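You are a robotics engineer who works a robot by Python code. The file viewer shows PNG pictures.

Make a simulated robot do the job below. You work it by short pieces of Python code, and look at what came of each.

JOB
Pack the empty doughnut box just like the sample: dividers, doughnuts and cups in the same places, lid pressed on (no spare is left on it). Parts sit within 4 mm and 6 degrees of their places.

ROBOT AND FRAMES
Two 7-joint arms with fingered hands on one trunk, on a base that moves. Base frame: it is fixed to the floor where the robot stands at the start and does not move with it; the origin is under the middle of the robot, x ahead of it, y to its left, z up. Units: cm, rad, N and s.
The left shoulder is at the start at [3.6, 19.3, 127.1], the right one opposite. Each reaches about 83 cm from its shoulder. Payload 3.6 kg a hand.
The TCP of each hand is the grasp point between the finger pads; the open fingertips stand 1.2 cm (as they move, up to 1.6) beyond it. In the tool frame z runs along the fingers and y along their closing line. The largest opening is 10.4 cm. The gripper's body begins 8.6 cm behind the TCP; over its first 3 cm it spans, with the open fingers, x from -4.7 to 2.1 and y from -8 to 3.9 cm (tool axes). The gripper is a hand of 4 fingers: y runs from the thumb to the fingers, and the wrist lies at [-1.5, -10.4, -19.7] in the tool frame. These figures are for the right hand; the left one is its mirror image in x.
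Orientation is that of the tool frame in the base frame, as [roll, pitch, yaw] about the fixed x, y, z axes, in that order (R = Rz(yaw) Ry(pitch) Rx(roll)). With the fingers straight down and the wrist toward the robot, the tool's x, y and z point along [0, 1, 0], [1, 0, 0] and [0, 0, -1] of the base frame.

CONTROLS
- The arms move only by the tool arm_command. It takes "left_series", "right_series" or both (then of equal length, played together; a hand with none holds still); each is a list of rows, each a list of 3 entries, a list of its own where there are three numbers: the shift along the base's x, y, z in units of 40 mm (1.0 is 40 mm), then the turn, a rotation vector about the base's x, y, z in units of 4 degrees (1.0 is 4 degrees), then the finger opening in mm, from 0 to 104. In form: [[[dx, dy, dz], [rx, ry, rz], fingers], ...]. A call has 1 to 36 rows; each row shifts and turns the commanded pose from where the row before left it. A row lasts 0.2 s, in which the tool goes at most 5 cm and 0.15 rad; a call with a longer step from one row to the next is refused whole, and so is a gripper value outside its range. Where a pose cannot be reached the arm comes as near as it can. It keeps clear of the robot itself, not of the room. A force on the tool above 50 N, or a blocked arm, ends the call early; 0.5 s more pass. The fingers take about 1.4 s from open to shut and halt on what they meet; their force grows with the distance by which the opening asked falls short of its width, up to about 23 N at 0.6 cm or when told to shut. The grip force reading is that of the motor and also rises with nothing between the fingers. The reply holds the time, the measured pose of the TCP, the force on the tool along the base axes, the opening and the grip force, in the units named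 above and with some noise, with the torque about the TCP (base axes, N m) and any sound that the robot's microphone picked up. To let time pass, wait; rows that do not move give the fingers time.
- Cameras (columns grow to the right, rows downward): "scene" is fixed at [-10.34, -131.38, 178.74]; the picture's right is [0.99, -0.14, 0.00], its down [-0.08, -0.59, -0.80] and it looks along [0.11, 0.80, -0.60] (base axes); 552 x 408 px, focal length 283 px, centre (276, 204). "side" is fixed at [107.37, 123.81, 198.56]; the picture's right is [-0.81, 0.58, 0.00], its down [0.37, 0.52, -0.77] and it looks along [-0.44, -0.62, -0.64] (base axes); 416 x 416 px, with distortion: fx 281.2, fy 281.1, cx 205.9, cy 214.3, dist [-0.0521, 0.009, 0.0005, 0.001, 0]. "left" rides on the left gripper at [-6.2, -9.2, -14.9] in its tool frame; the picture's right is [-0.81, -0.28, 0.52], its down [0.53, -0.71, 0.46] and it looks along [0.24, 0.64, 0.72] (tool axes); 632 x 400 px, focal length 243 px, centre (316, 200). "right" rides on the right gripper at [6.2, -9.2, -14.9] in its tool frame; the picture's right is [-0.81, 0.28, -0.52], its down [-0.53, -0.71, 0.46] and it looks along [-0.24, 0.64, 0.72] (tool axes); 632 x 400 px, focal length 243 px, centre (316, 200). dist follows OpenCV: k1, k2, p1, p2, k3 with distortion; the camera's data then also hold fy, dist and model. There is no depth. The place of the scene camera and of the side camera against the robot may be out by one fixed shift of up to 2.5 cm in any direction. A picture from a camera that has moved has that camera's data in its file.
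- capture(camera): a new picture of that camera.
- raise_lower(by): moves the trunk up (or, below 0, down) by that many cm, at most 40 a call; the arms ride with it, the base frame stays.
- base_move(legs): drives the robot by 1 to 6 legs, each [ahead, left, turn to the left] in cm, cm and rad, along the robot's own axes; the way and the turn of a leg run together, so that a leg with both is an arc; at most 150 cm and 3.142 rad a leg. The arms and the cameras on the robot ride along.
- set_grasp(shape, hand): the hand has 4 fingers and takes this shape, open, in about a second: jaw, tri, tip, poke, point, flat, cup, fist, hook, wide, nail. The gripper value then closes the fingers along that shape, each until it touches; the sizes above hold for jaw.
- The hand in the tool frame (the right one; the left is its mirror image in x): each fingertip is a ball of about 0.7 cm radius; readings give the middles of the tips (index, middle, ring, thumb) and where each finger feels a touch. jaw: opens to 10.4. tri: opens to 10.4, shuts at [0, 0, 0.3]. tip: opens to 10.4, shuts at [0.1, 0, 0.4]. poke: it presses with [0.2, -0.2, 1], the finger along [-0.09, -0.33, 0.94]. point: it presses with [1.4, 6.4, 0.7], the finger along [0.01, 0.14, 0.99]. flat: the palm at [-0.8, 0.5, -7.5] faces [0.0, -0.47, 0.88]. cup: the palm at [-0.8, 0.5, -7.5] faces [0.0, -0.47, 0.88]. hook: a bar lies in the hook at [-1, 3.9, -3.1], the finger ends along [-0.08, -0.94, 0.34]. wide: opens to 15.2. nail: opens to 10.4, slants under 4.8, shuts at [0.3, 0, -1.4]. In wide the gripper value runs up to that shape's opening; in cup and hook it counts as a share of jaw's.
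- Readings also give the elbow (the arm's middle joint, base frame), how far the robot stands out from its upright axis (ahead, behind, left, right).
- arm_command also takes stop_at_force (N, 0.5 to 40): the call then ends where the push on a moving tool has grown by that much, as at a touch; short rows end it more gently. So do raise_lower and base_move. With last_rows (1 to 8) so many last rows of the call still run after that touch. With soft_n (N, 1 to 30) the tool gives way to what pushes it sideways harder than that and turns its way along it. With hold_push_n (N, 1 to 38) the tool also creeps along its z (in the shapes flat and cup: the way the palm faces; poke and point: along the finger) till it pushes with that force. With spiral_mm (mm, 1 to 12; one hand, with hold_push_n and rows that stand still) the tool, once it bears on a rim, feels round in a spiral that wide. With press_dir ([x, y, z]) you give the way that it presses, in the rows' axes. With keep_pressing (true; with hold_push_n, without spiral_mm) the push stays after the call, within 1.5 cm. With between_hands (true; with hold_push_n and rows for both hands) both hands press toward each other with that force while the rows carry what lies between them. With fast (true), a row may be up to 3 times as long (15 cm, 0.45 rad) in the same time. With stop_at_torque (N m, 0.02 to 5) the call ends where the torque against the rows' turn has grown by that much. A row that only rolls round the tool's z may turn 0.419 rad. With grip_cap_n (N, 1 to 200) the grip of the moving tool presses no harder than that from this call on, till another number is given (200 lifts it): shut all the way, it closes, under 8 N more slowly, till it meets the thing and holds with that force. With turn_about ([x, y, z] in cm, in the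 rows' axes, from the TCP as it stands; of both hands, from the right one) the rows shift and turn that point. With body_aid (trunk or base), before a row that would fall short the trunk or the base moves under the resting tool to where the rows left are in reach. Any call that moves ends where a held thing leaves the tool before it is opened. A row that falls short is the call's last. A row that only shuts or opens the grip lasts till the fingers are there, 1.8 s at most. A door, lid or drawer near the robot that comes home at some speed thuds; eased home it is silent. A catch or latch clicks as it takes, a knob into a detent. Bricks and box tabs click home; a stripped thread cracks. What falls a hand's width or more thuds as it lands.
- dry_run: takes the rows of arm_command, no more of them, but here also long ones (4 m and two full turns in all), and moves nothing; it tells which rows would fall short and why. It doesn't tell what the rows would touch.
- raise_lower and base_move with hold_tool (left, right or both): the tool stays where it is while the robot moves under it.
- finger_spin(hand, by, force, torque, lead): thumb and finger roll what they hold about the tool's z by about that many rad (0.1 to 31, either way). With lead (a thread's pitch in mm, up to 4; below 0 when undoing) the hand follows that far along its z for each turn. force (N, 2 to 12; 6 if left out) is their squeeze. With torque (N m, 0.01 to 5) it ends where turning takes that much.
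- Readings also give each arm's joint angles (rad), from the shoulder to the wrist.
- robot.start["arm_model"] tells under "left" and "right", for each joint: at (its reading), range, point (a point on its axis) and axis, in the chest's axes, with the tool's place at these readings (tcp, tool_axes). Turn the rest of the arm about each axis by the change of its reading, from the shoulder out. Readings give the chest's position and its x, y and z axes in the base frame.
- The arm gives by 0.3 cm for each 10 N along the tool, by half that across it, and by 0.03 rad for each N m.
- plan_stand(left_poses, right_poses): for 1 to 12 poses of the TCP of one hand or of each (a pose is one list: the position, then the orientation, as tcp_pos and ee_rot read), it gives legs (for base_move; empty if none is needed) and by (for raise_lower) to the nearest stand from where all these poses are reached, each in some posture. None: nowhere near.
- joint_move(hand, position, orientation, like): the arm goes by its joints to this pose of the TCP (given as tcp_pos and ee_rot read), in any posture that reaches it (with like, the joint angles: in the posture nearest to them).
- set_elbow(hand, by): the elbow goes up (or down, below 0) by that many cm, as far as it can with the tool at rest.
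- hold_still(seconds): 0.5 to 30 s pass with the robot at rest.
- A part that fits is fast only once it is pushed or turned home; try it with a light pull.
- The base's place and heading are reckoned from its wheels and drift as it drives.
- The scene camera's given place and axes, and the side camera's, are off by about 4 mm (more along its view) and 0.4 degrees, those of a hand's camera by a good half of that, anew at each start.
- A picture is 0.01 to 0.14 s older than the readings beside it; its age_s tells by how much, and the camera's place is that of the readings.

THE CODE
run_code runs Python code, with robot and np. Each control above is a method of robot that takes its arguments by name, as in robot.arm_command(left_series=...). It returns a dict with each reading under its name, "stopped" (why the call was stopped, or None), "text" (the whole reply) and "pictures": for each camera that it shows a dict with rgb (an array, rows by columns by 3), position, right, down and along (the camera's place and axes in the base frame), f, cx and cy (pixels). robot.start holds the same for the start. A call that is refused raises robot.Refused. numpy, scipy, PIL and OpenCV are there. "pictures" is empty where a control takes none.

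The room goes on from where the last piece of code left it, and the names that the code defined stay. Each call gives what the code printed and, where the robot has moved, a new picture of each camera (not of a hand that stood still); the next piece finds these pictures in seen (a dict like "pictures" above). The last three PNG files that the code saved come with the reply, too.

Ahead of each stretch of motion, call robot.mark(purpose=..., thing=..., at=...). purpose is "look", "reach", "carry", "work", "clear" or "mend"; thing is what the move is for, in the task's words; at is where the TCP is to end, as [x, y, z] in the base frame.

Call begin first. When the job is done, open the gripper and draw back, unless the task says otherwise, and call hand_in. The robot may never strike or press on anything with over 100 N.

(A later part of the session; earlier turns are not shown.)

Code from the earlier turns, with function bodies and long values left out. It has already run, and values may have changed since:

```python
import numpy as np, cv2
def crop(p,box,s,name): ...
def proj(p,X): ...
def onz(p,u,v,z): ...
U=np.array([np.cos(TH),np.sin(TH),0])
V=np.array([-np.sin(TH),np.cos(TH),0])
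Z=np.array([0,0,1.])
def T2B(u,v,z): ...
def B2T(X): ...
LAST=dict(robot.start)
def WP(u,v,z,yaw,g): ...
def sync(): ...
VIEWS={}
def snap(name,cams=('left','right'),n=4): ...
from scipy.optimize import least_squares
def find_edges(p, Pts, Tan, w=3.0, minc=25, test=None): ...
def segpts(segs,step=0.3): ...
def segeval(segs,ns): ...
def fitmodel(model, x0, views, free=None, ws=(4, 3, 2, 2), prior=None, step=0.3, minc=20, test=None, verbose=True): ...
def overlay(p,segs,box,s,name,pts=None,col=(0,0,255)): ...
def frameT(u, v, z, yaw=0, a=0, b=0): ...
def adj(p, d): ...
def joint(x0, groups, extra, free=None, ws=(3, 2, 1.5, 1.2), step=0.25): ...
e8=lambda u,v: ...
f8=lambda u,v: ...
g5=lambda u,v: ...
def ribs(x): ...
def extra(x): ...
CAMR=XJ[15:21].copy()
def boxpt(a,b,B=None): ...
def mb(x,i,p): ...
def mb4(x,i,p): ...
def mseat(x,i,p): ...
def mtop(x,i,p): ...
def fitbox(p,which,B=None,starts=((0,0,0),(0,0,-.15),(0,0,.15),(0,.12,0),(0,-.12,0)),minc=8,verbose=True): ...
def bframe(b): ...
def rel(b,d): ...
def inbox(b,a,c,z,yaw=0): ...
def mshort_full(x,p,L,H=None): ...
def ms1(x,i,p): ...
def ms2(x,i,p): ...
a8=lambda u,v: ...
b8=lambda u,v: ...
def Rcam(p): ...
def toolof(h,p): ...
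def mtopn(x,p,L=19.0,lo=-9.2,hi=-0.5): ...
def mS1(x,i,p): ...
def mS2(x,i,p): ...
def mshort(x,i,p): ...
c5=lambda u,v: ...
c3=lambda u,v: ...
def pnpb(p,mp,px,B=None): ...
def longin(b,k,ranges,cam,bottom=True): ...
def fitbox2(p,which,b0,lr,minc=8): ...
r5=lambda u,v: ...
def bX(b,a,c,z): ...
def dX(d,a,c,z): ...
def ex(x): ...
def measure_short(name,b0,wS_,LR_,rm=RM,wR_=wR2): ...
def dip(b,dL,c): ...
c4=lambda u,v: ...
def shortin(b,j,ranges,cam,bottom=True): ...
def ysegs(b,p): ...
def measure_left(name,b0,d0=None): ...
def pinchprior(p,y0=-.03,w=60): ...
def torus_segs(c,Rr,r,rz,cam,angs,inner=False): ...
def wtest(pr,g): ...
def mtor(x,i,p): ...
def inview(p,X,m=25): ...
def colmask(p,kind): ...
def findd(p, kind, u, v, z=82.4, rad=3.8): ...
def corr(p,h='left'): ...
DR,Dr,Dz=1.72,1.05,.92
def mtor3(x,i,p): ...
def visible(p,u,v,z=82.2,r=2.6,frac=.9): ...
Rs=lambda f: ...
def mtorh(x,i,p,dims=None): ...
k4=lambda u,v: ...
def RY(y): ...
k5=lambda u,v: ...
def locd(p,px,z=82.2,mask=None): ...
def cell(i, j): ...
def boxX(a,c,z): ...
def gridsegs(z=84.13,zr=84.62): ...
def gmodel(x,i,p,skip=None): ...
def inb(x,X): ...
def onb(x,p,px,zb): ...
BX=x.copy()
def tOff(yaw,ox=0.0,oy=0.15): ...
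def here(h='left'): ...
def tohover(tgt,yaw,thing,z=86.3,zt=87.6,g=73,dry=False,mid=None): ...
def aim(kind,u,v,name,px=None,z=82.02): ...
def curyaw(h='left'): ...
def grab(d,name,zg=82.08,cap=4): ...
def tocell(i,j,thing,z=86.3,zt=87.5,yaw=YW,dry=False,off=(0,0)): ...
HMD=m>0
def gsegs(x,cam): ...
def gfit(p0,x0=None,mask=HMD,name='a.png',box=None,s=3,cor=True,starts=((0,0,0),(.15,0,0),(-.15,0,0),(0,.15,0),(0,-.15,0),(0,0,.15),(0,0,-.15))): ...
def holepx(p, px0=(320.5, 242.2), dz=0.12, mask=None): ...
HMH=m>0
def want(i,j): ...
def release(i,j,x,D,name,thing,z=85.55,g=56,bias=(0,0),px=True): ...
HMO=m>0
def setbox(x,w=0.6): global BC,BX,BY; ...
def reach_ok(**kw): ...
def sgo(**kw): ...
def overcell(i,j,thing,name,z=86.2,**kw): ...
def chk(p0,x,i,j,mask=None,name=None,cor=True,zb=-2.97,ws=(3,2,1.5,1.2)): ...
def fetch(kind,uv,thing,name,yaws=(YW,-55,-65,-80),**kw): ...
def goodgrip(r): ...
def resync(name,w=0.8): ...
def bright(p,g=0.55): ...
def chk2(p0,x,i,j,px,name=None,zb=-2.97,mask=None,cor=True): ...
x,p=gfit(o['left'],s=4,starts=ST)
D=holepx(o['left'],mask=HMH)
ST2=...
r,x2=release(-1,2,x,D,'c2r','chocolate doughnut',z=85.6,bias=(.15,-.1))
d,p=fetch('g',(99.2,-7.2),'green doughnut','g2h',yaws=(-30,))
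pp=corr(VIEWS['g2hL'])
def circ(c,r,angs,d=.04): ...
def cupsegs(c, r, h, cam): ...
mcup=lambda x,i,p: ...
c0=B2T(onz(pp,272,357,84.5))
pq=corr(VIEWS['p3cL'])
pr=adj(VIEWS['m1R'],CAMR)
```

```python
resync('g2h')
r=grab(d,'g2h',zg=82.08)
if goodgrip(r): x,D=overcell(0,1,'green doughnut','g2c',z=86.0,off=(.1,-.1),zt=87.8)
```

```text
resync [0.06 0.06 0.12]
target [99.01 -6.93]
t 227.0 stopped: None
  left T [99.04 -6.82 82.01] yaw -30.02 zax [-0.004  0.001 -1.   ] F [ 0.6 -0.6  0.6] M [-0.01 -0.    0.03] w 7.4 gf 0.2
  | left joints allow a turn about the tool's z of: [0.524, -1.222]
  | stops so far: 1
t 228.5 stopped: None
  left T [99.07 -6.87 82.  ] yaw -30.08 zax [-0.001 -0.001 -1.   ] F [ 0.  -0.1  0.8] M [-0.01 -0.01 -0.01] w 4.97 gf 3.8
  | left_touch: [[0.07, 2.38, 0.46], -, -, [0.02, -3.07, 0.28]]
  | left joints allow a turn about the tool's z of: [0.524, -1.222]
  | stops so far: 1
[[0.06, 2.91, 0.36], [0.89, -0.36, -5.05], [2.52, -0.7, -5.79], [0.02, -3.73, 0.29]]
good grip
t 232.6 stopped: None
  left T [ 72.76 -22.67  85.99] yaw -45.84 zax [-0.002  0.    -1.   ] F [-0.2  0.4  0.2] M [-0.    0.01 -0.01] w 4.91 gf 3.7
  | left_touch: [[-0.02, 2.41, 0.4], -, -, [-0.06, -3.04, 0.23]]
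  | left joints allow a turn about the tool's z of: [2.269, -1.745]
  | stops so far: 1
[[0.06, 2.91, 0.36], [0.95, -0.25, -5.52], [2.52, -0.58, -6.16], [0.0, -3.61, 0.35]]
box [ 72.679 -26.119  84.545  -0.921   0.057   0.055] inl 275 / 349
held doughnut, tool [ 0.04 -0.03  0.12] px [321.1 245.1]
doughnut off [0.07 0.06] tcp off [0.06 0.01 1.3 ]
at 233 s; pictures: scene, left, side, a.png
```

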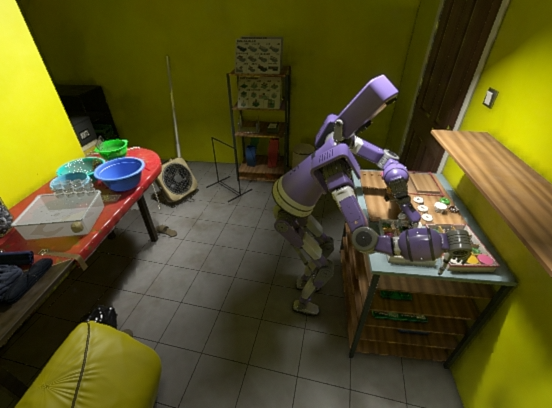

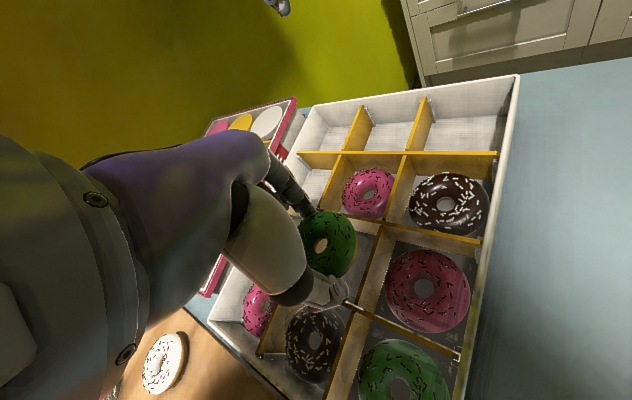

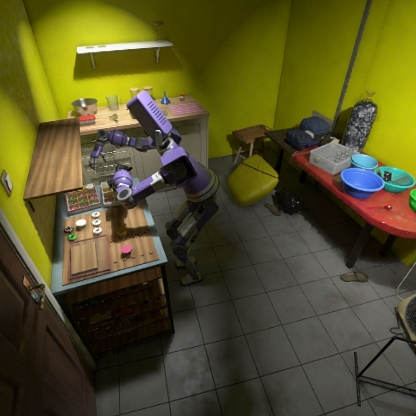

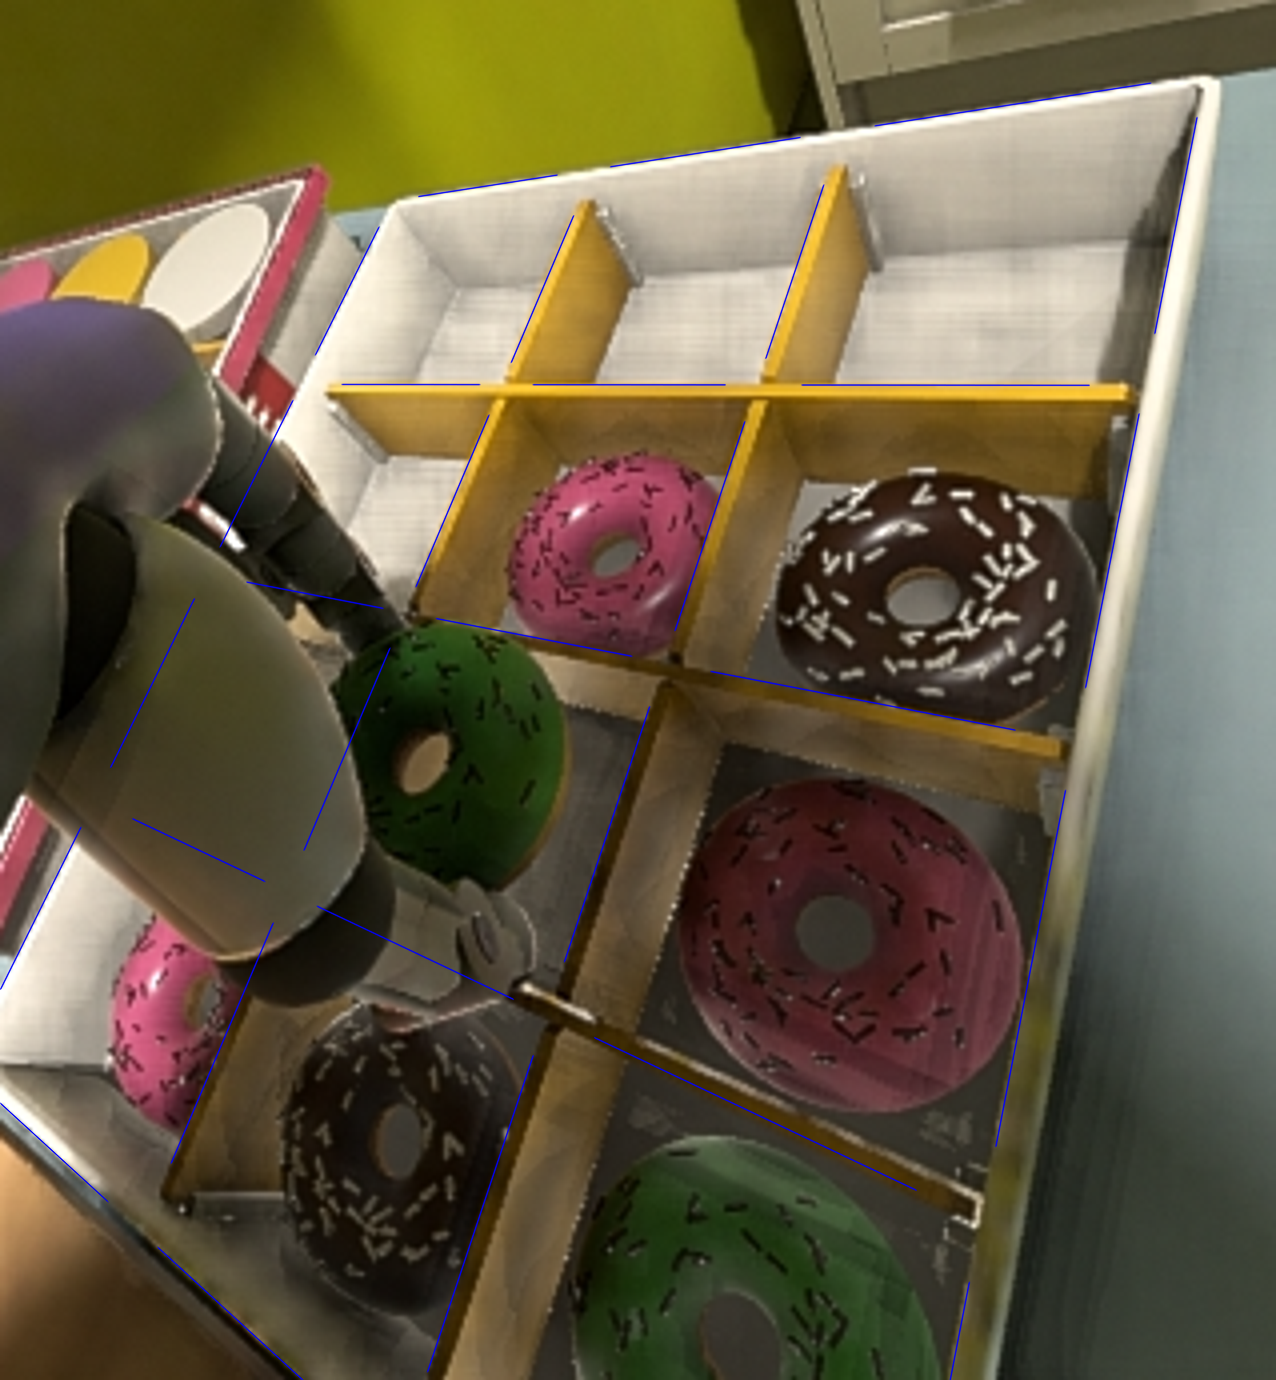

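```python
r,x2=release(0,1,x,D,'g2r','green doughnut',z=85.2,bias=(.14,-.1))
pv=VIEWS['g2cL']
for ij,px in(((0,0),(315,340.5)),((-1,0),(400,392)),((-1,1),(424,288)),((-1,2),(445.5,204)),((0,2),(369,194))): chk2(pv,x,*ij,px)
```

```text
shift [ 0.07 -0.17]
t 235.2 stopped: None
  left T [ 72.9  -22.77  85.24] yaw -46.01 zax [-0.003  0.    -1.   ] F [ 0.6 -0.9 -0.4] M [ 0.01 -0.02 -0.02] w 5.65 gf 0.0
  | left joints allow a turn about the tool's z of: [2.269, -1.745]
  | stops so far: 1
[[-0.08, 3.48, 0.44], [0.93, -0.36, -4.82], [2.44, -0.7, -5.59], [-0.02, -3.7, 0.33]]
box [ 72.769 -26.104  84.563  -0.835   0.126  -0.007] inl 293 / 342
landed offset [0.05 0.3 ]
(0, 0) hole px offset [0.12 0.38] fit [0.16 0.4 ]
(-1, 0) hole px offset [-0.3   0.24] fit [-0.31  0.21]
(-1, 1) hole px offset [-0.16  0.14] fit [-0.17  0.17]
(-1, 2) hole px offset [-0.16 -0.11] fit [-0.2  -0.07]
(0, 2) hole px offset [ 0.04 -0.16] fit [ 0.05 -0.12]
at 235 s; pictures: scene, left, side, a.png
```

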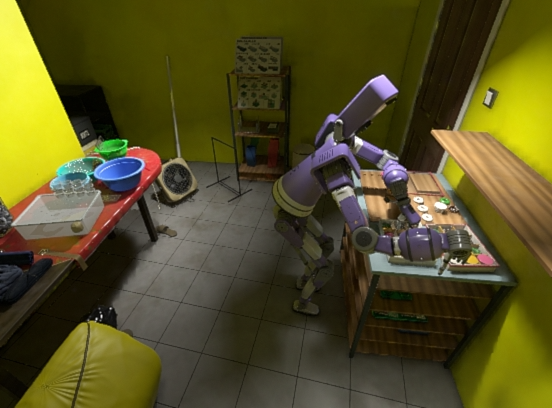

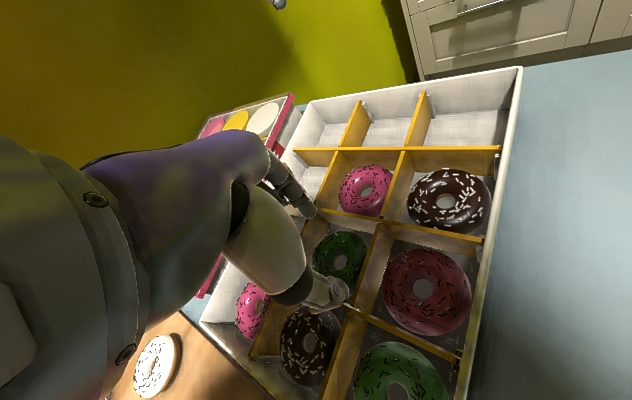

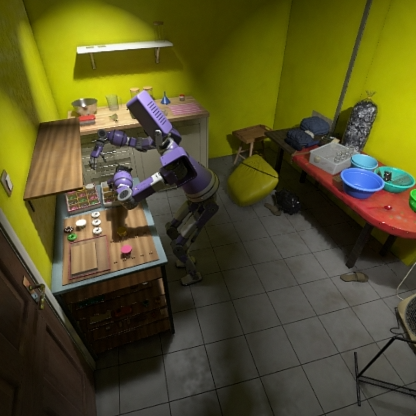

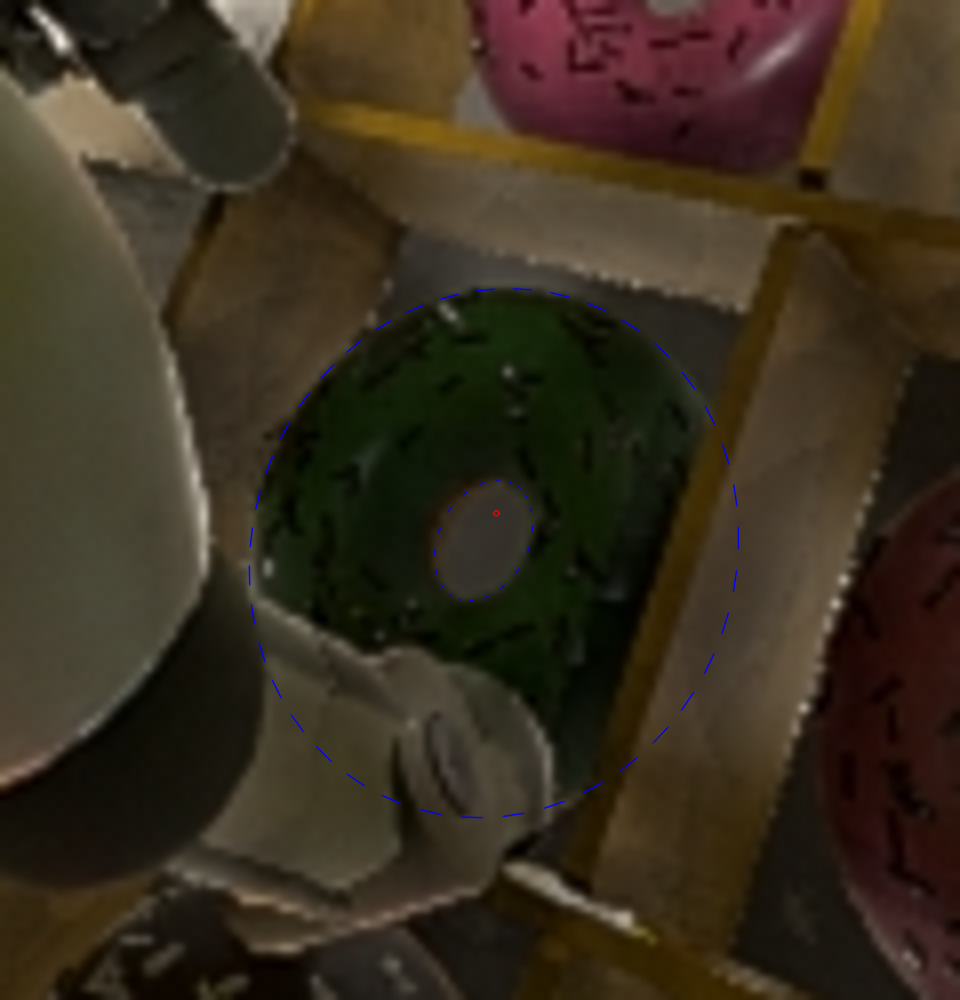

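```python
import io,contextlib
BF={}
def boxof(k):
    if k not in BF:
        with contextlib.redirect_stdout(io.StringIO()): BF[k]=gfit(VIEWS[k],name=None)[0]
    return BF[k]
EST={(0,0):(0,.33),(-1,1):(-.2,.12),(0,2):(-.1,-.08),(-1,0):(-.36,.13),(1,0):(-.25,0),(-1,2):(-.25,0),(0,1):(-.1,.3)}
ORDER=['d1cL','p1cL','p1rL','p2cL','p2rL','g1cL','g1rL','p3cL','p3rL','c2cL','c2rL','g2cL','g2rL']
FIRST={(0,0):'d1cL',(-1,1):'p1rL',(0,2):'p2rL',(-1,0):'g1rL',(1,0):'p3rL',(-1,2):'c2rL',(0,1):'g2rL'}
def dview(k,ij,zb=-2.75,est=None):
    x=boxof(k);p=bright(corr(VIEWS[k]));p['mask']=HMO if k[-2]=='r' or k=='d1cL' else HMD
    o_,R_=frameT(*x[:4],*x[4:6]);c=np.r_[want(*ij)+(EST[ij] if est is None else est),zb];cb=R_.T@(p['position']-o_)
    q=proj(p,o_+R_@c)
    if not(10<q[0]<622 and 10<q[1]<392) or p['mask'][int(q[1]),int(q[0])]: return None
    # hidden by own cell's walls?
    s=(-.5-zb)/(cb[2]-zb);top=c+(cb-c)*s
    if np.abs(top[:2]-want(*ij)).max()>2.6: return None
    y_=fitmodel(mtorh,[*B2T(o_+R_@c),DR,Dr,Dz],[p],free=[0,1],ws=(2,1.5,1.2),step=.2,minc=6,verbose=False)
    e=inb(x,T2B(*y_[:3]));return e,(e-cb)[:2]/(cb-e)[2]
def triang(cells,zb0=-2.75):
    rows=[];rhs=[];n=len(cells);obs=[]
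    for m_,ij in enumerate(cells):
        for k in ORDER[ORDER.index(FIRST[ij]):]:
            v=dview(k,ij,zb0)
            if v is None: continue
            e,dr=v;obs.append((ij,k,(e[:2]-want(*ij)).round(2),dr.round(2)))
            for a in(0,1):
                r_=np.zeros(2*n+1);r_[2*m_+a]=1;r_[-1]=dr[a];rows.append(r_);rhs.append(e[a]-want(*ij)[a])
    A=np.array(rows);y=np.array(rhs);s=least_squares(lambda z:A@z-y,np.zeros(2*n+1),loss='cauchy',f_scale=.05).x
    return s,obs
cells=list(EST);s,obs=triang(cells)
for o_ in obs: print(o_)
print('zb',-2.75+s[-1]);
for m_,ij in enumerate(cells): print(ij,s[2*m_:2*m_+2].round(2))
```

```text
((0, 0), 'd1cL', array([-0.04,  0.31]), array([ 0.59, -0.1 ]))
((0, 0), 'p1cL', array([-0.11,  0.2 ]), array([0.89, 0.22]))
((0, 0), 'p3cL', array([-0.01,  0.3 ]), array([ 0.23, -0.11]))
((0, 0), 'p3rL', array([-0.01,  0.3 ]), array([ 0.24, -0.11]))
((0, 0), 'c2cL', array([-0.11,  0.33]), array([0.87, 0.57]))
((0, 0), 'c2rL', array([-0.08,  0.29]), array([0.93, 0.58]))
((0, 0), 'g2cL', array([0.03, 0.33]), array([0.57, 0.23]))
((0, 0), 'g2rL', array([-0.07,  0.23]), array([0.58, 0.24]))
((-1, 1), 'p1rL', array([-0.14,  0.11]), array([ 0.58, -0.12]))
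((-1, 1), 'p2cL', array([-0.18,  0.12]), array([0.23, 0.21]))
((-1, 1), 'g1cL', array([-0.22,  0.2 ]), array([ 0.55, -0.45]))
((-1, 1), 'g1rL', array([-0.26,  0.21]), array([ 0.56, -0.47]))
((-1, 1), 'p3cL', array([-0.19,  0.19]), array([-0.11, -0.44]))
((-1, 1), 'p3rL', array([-0.19,  0.18]), array([-0.11, -0.46]))
((-1, 1), 'c2cL', array([-0.21,  0.08]), array([0.54, 0.22]))
((-1, 1), 'c2rL', array([-0.22,  0.08]), array([0.58, 0.22]))
((-1, 1), 'g2cL', array([-0.18,  0.2 ]), array([ 0.21, -0.12]))
((-1, 1), 'g2rL', array([-0.2,  0.2]), array([ 0.22, -0.12]))
((0, 2), 'p2rL', array([-0.1 , -0.03]), array([ 0.58, -0.12]))
((0, 2), 'g1cL', array([-0.15,  0.01]), array([ 0.88, -0.8 ]))
((0, 2), 'g1rL', array([-0.1 ,  0.02]), array([ 0.92, -0.82]))
((0, 2), 'p3cL', array([-0.11,  0.01]), array([ 0.23, -0.78]))
((0, 2), 'p3rL', array([-0.1, -0. ]), array([ 0.23, -0.82]))
((0, 2), 'g2cL', array([-0.17, -0.06]), array([ 0.56, -0.47]))
((0, 2), 'g2rL', array([-0.21,  0.03]), array([ 0.57, -0.48]))
((-1, 0), 'g1rL', array([-0.39,  0.08]), array([ 0.56, -0.13]))
((-1, 0), 'p3cL', array([-0.36,  0.12]), array([-0.12, -0.12]))
((-1, 0), 'p3rL', array([-0.34,  0.12]), array([-0.12, -0.12]))
((-1, 0), 'g2cL', array([-0.34,  0.09]), array([0.21, 0.22]))
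((1, 0), 'p3rL', array([-0.26,  0.05]), array([ 0.57, -0.13]))
((1, 0), 'g2cL', array([-0.35, -0.01]), array([0.89, 0.21]))
((-1, 2), 'c2rL', array([-0.33,  0.06]), array([ 0.57, -0.13]))
((-1, 2), 'g2cL', array([-0.26,  0.03]), array([ 0.21, -0.47]))
((-1, 2), 'g2rL', array([-0.29,  0.08]), array([ 0.21, -0.48]))
((0, 1), 'g2rL', array([-0.09,  0.34]), array([ 0.58, -0.11]))
zb -2.8313447459388392
(0, 0) [-0.   0.3]
(-1, 1) [-0.18  0.15]
(0, 2) [-0.08 -0.05]
(-1, 0) [-0.34  0.1 ]
(1, 0) [-0.25  0.02]
(-1, 2) [-0.27  0.04]
(0, 1) [-0.04  0.33]
at 235 s; pictures: none, as the robot has not moved
```

```python
setbox((x+x2)/2,.5)
for m_,ij in enumerate(cells): EST[ij]=tuple(s[2*m_:2*m_+2])
for uv in((104.2,10.1),(106.3,2.4)):
    for yw in(-45,-35,-25,-15):
        h=here();print(uv,yw,reach_ok(left=[WP(h[0],h[1],88,-45,73),WP(*uv,87,yw,73),WP(*uv,82.1,yw,73)]))
```

```text
(104.2, 10.1) -45 True
(104.2, 10.1) -35 True
(104.2, 10.1) -25 True
(104.2, 10.1) -15 True
DRY: left hand would fall short: row 14, 15, 17 (row 14: the arm is stretched; short by 0.7 cm and 0.0 rad; the last pose is in reach with the trunk moved by -10.0 cm; with body_aid the robot looks for a place from which the rows are in reach)
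(106.3, 2.4) -45 False
DRY: left hand would fall short: row 16, 17 (row 16: the arm is stretched; short by 1.0 cm and 0.0 rad; the last pose is in reach with the trunk moved by -5.0 cm; with body_aid the robot looks for a place from which the rows are in reach)
(106.3, 2.4) -35 False
(106.3, 2.4) -25 True
(106.3, 2.4) -15 True
at 235 s; pictures: scene, side
```

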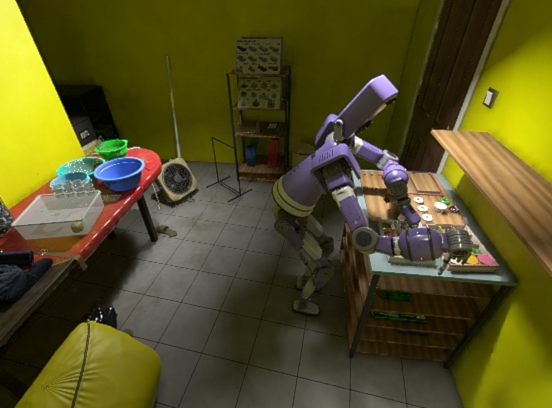

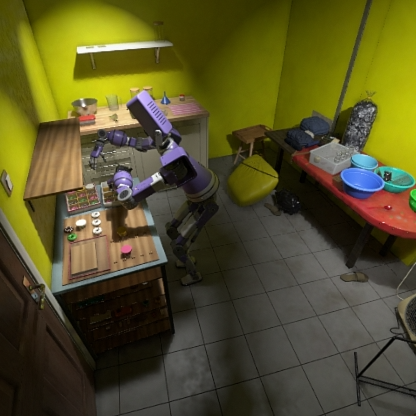

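```python
d,p=fetch('g',(104.2,10.1),'green doughnut','g3h',yaws=(-25,),zt=88)
crop(VIEWS['g3hL'],(100,100,632,400),2,'b.png')
```

```text
t 239.5 stopped: None
  left T [104.02  10.25  85.7 ] yaw -25.09 zax [ 0.003  0.002 -1.   ] F [ 0.  -0.1  0. ] M [ 0.01 -0.04  0.01] w 7.21 gf 0.0
  | left joints allow a turn about the tool's z of: [0.349, -1.396]
  | stops so far: 1
n 118 med|r| 0.363 inl 0.75 sd [0.01  0.009]
start [103.9   9.7] fit [104.06   9.91] tcp by cam [104.05  10.33  85.67] cmd [104.06  10.16  85.8 ]
at 240 s; pictures: scene, left, side, a.png, b.png
```

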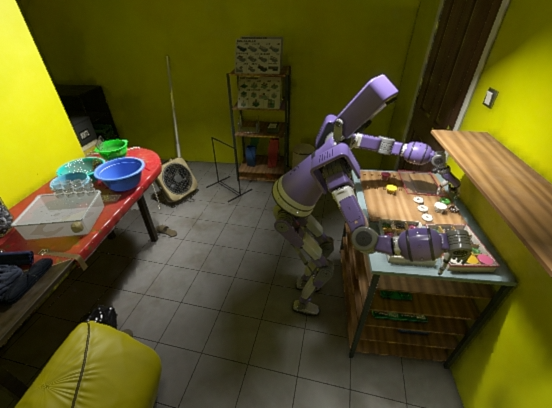

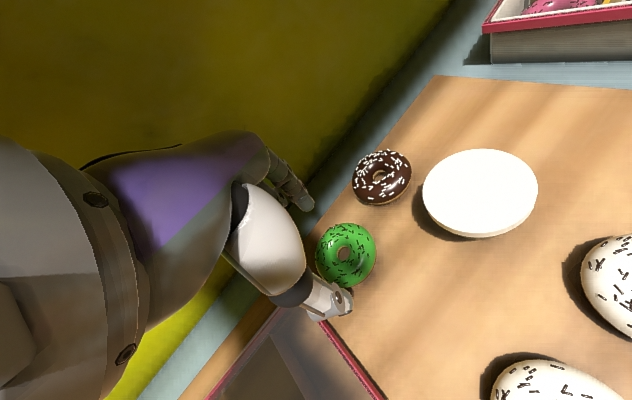

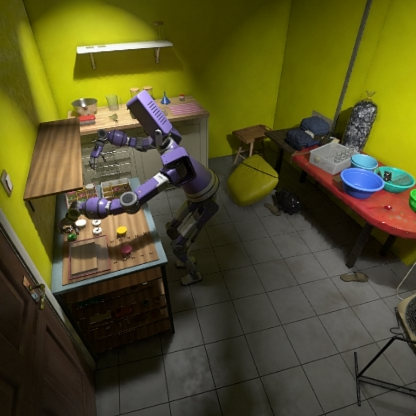

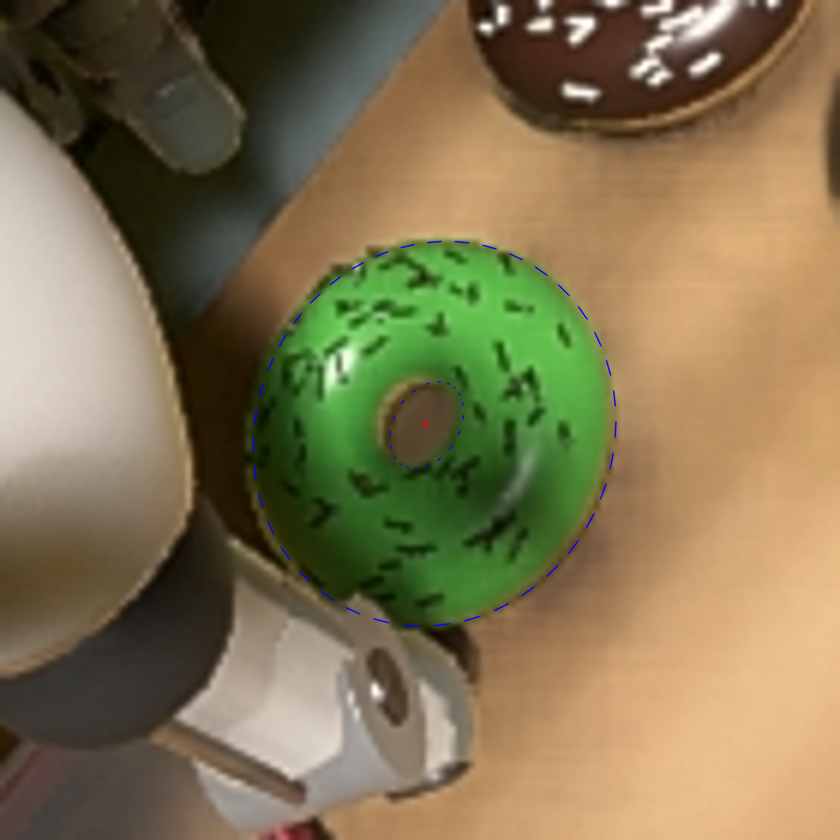

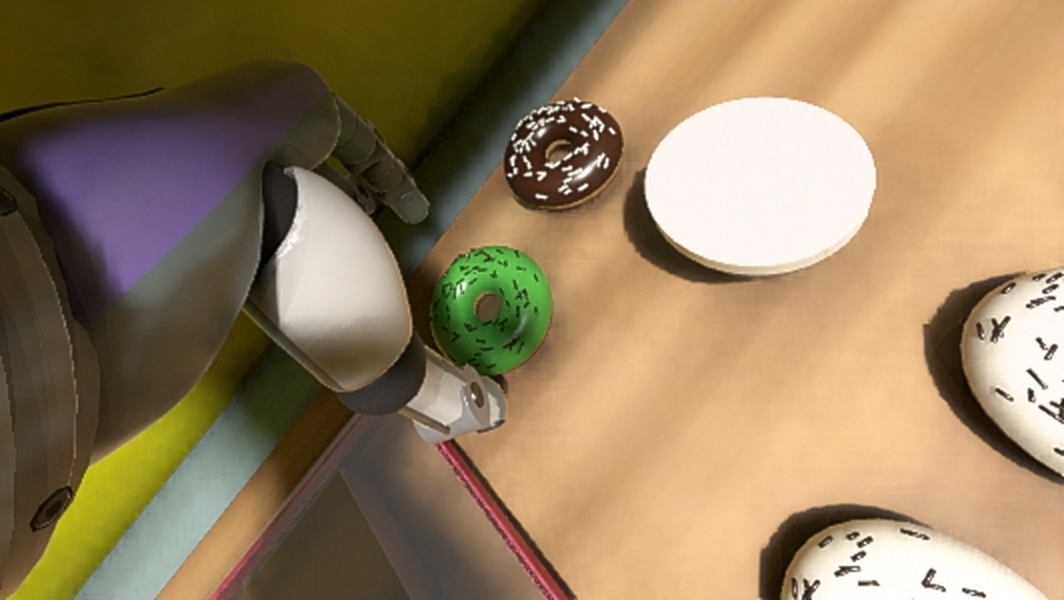

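```python
resync('g3h')
r=grab(d,'g3h',zg=82.1)
if goodgrip(r): x,D=overcell(1,2,'green doughnut','g3c',z=86.3,off=(.2,-.1),zt=88)
```

```text
resync [-0.03  0.13 -0.12]
target [103.92   9.91]
t 241.7 stopped: None
  left T [104.09   9.72  82.04] yaw -25.10 zax [ 0.005  0.003 -1.   ] F [ 0.2 -0.6  0.7] M [0.01 0.   0.01] w 7.21 gf 0.0
  | left joints allow a turn about the tool's z of: [0.175, -1.222]
  | stops so far: 1
t 243.2 stopped: None
  left T [104.08   9.77  82.07] yaw -25.10 zax [ 0.005  0.003 -1.   ] F [ 0.1 -0.7  0.4] M [-0.01  0.01 -0.01] w 5.01 gf 4.2
  | left_touch: [[0.06, 2.6, 0.45], -, -, [-0.13, -2.81, 0.29]]
  | left joints allow a turn about the tool's z of: [0.175, -1.222]
  | stops so far: 1
[[0.01, 3.2, 0.36], [0.87, -0.33, -5.07], [2.47, -0.7, -5.86], [0.0, -3.41, 0.29]]
good grip
t 248.6 stopped: None
  left T [ 79.44 -29.59  86.22] yaw -45.95 zax [ 0.001  0.005 -1.   ] F [-0.1 -0.4 -0.3] M [ 0.03 -0.02  0.02] w 5.01 gf 3.8
  | left_touch: [[0.07, 2.59, 0.41], -, -, [-0.07, -2.93, 0.27]]
  | left joints allow a turn about the tool's z of: [1.222, -1.047]
  | stops so far: 1
[[0.02, 3.09, 0.41], [0.89, -0.35, -5.36], [2.52, -0.59, -6.2], [0.0, -3.5, 0.23]]
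box [ 72.747 -26.034  84.856  -0.913   0.153   0.771] inl 168 / 218
held doughnut, tool [0.08 0.05 0.12] px [320.4 244.5]
doughnut off [ 0.34 -0.26] tcp off [ 0.25 -0.28  1.55]
at 249 s; pictures: scene, left, side, a.png
```

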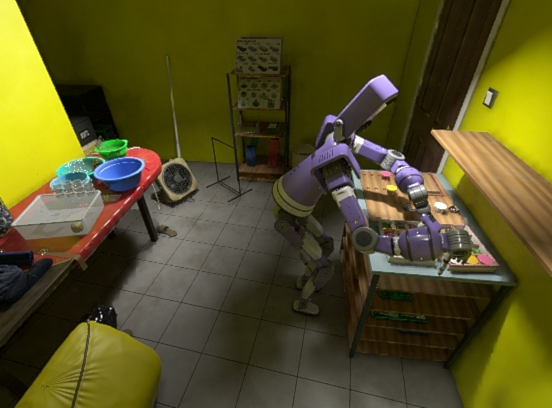

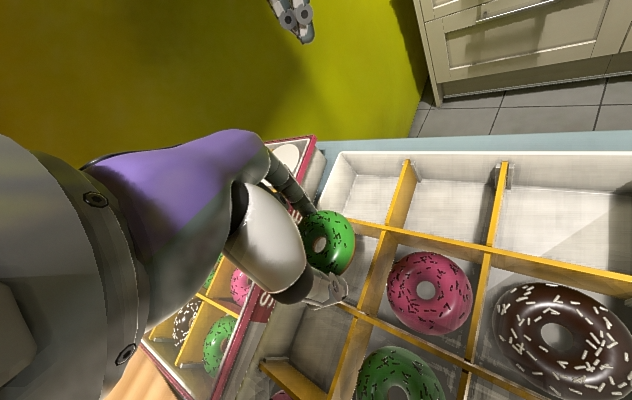

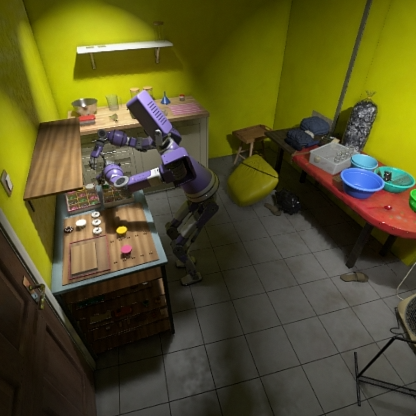

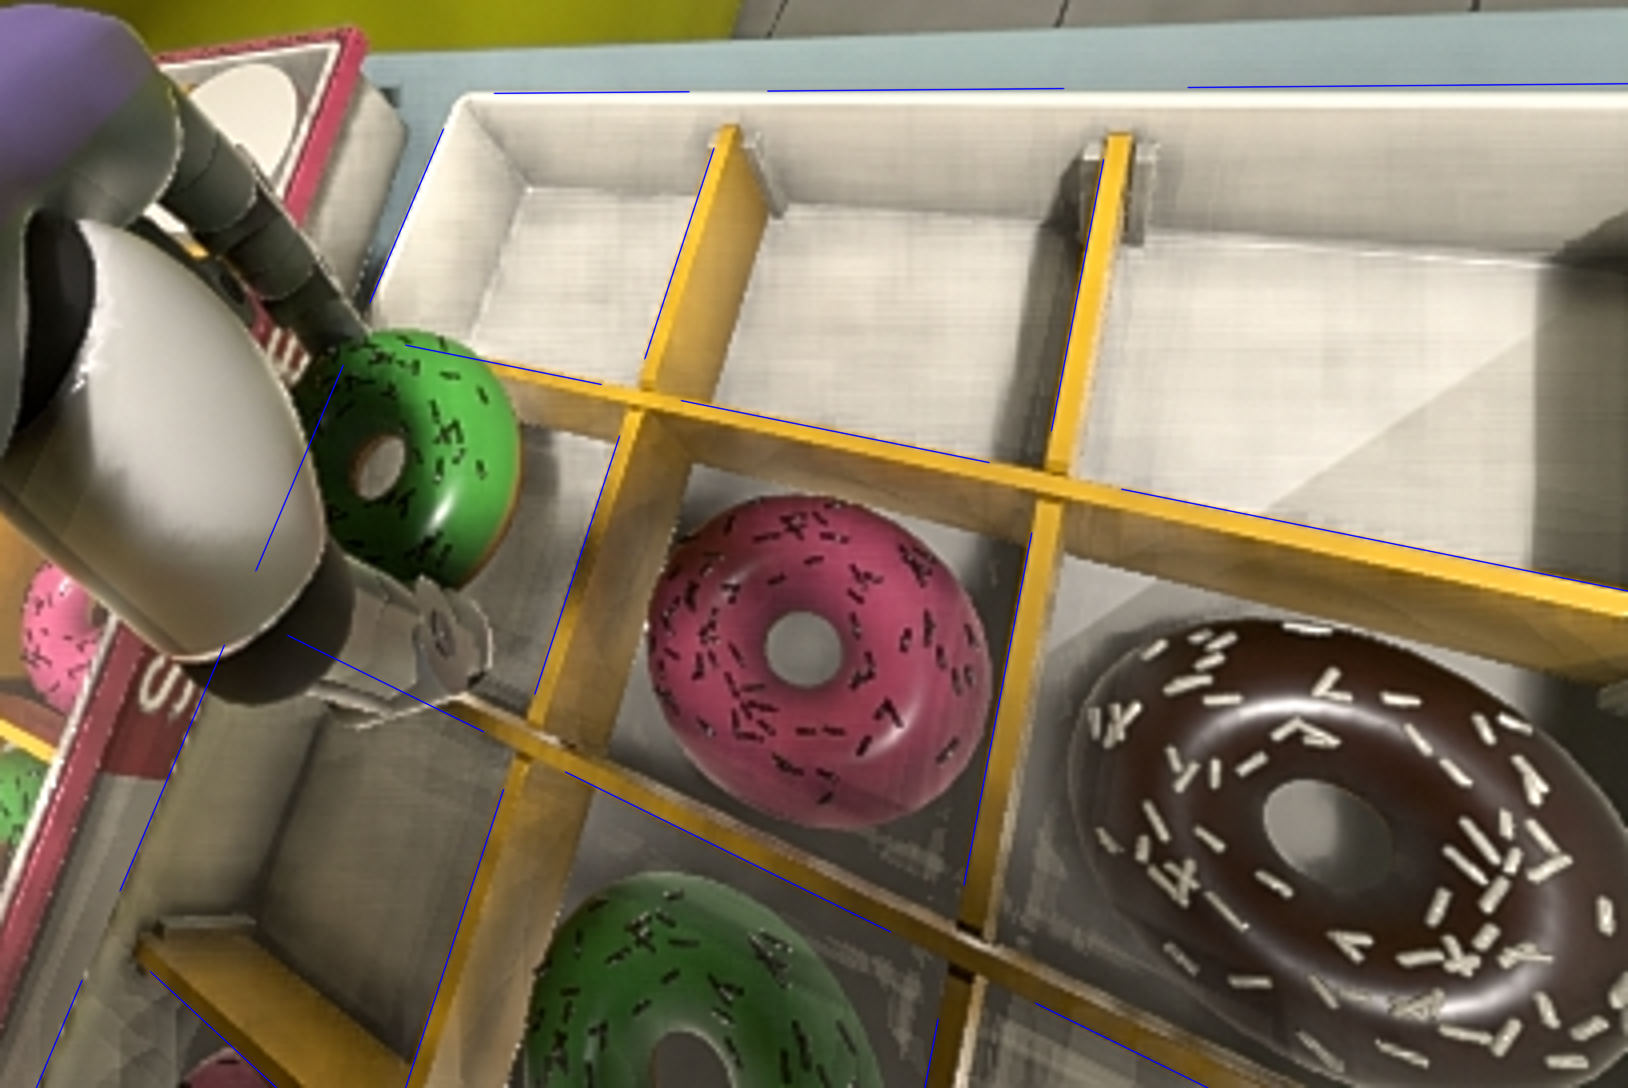

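```python
def gfit(p0,x0=None,mask=HMD,name='a.png',box=None,s=3,cor=True,starts=ST2,pw=12):
    p=corr(p0) if cor else dict(p0)
    if mask is not None: p['mask']=mask
    x0=BX if x0 is None else x0;best=None
    mdl=lambda x,i,p:gsegs(x,p['position'])
    for s_ in starts:
        xs=np.array(x0,float);xs[:3]+=s_;xs[4:6]=(0.05,0.03)
        x=fitmodel(mdl,xs,[p],free=[0,1,2,3],ws=(2.0,1.5),minc=6,verbose=False)
        x=fitmodel(mdl,x,[p],ws=(1.2,),minc=6,prior=lambda x:np.repeat(x[4:6],pw),verbose=False)
        S_=mdl(x,0,p);Pp,Tt=segeval(S_,segpts(S_));f,n,ok=find_edges(p,Pp,Tt,1.2,6);rr=abs(((proj(p,Pp)-f)*n).sum(1))
        sc=((rr<.3)&ok).sum()
        if best is None or sc>best[0]: best=(sc,x,ok.sum())
    x=best[1];print('box',x.round(3),'inl',best[0],'/',best[2])
    if name:
        S_=mdl(x,0,p);q=proj(p,np.array([s_[0] for s_ in S_]))
        if box is None: box=(int(max(0,q[:,0].min()-20)),int(max(0,q[:,1].min()-20)),int(min(632,q[:,0].max()+20)),int(min(400,q[:,1].max()+20)))
        overlay(p,S_,box,s,name)
    return x,p
o=snap('g3c',('left',),n=1)
x,p=gfit(o['left'])
D=holepx(o['left'],mask=HMH);t,R=toolof('left',o['left']);print(B2T(t))
print('doughnut off',(inb(x,D)[:2]-want(1,2)).round(2),'tcp off',(inb(x,t)-np.r_[want(1,2),0]).round(2))
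```

```text
box [ 72.754 -26.027  84.769  -0.95    0.041   0.103] inl 156 / 224
held doughnut, tool [0.08 0.05 0.12] px [320.4 244.5]
[ 79.42832132 -29.66334787  86.3046742 ]
doughnut off [ 0.35 -0.27] tcp off [ 0.26 -0.29  1.55]
at 249 s; pictures: a.png
```

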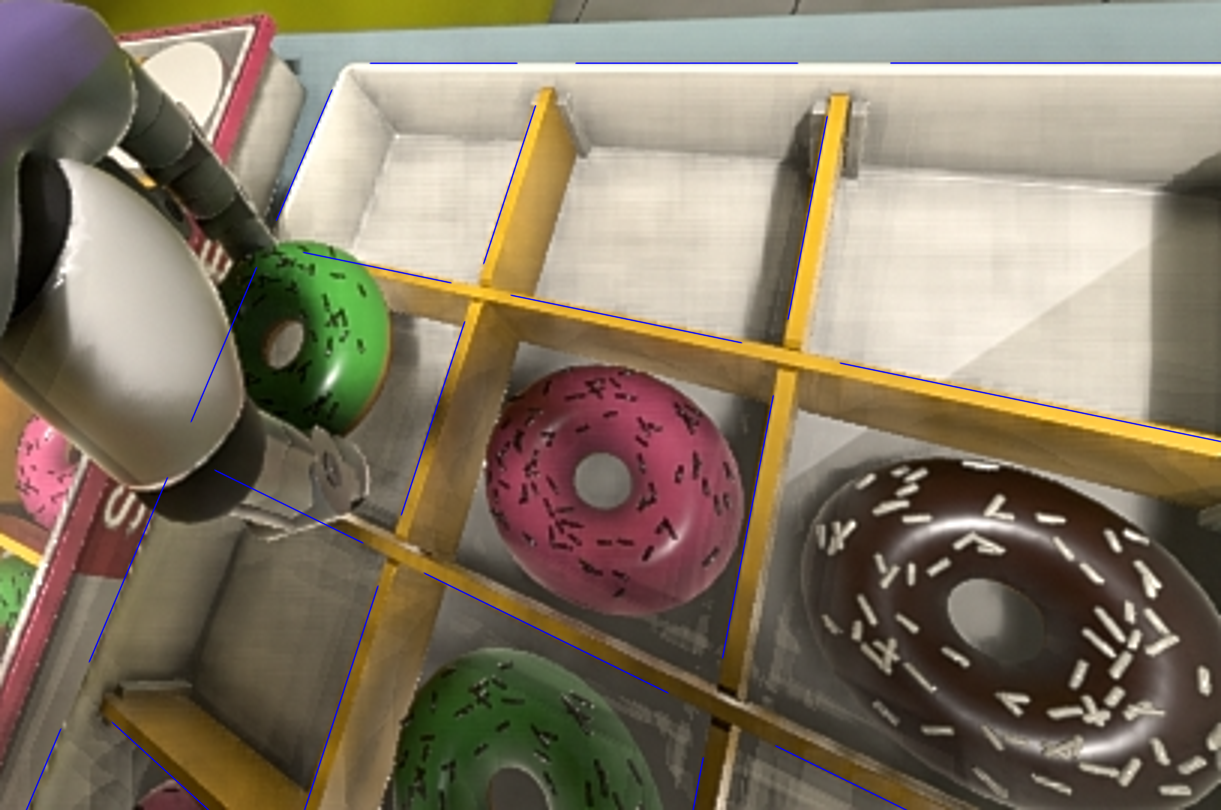

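```python
r,x2=release(1,2,x,D,'g3r','green doughnut',z=85.7,bias=(.23,-.2))
ORDER+=['g3cL','g3rL'];FIRST[(1,2)]='g3rL';EST[(1,2)]=(0,0)
print(dview('g3rL',(1,2),-2.83)[0][:2]-want(1,2))
vs=[corr(VIEWS['g2hL']),corr(VIEWS['g3hL'])]
xc=fitmodel(mcup,[97.9,1.5,84.9,2.93,.6],vs,ws=(5,3,2,1.5,1.2),step=.2,minc=10);print(xc.round(3))
overlay(vs[0],mcup(xc,0,vs[0]),(220,290,340,400),8,'b.png');overlay(vs[1],mcup(xc,0,vs[1]),(410,135,550,250),7,'c.png')
print('c3',locd(vs[1],(379,176.5),82.02))
```

```text
shift [-0.12  0.07]
t 250.9 stopped: None
  left T [ 79.37 -29.41  85.81] yaw -45.89 zax [ 0.003  0.005 -1.   ] F [-0.3  1.  -0.4] M [-0.04  0.03  0.  ] w 5.57 gf 0.0
  | left joints allow a turn about the tool's z of: [1.222, -1.047]
  | stops so far: 1
[[0.05, 3.36, 0.4], [0.95, -0.45, -5.09], [2.48, -0.73, -5.8], [-0.01, -3.64, 0.32]]
box [ 72.765 -25.975  84.64   -0.883   0.286   0.191] inl 161 / 229
landed offset [0.09 0.07]
[0.01737775 0.09710118]
n 249 med|r| 0.11 inl 0.95 sd [0.004 0.003 0.006 0.002 0.012]
[97.915  1.505 84.962  2.961  0.752]
n 118 med|r| 0.421 inl 0.7 sd [0.011 0.011]
[106.16   2.33  82.02] [106.047   2.318]
c3 [106.04664181   2.31758636]
at 251 s; pictures: scene, left, side, a.png, b.png, c.png
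```

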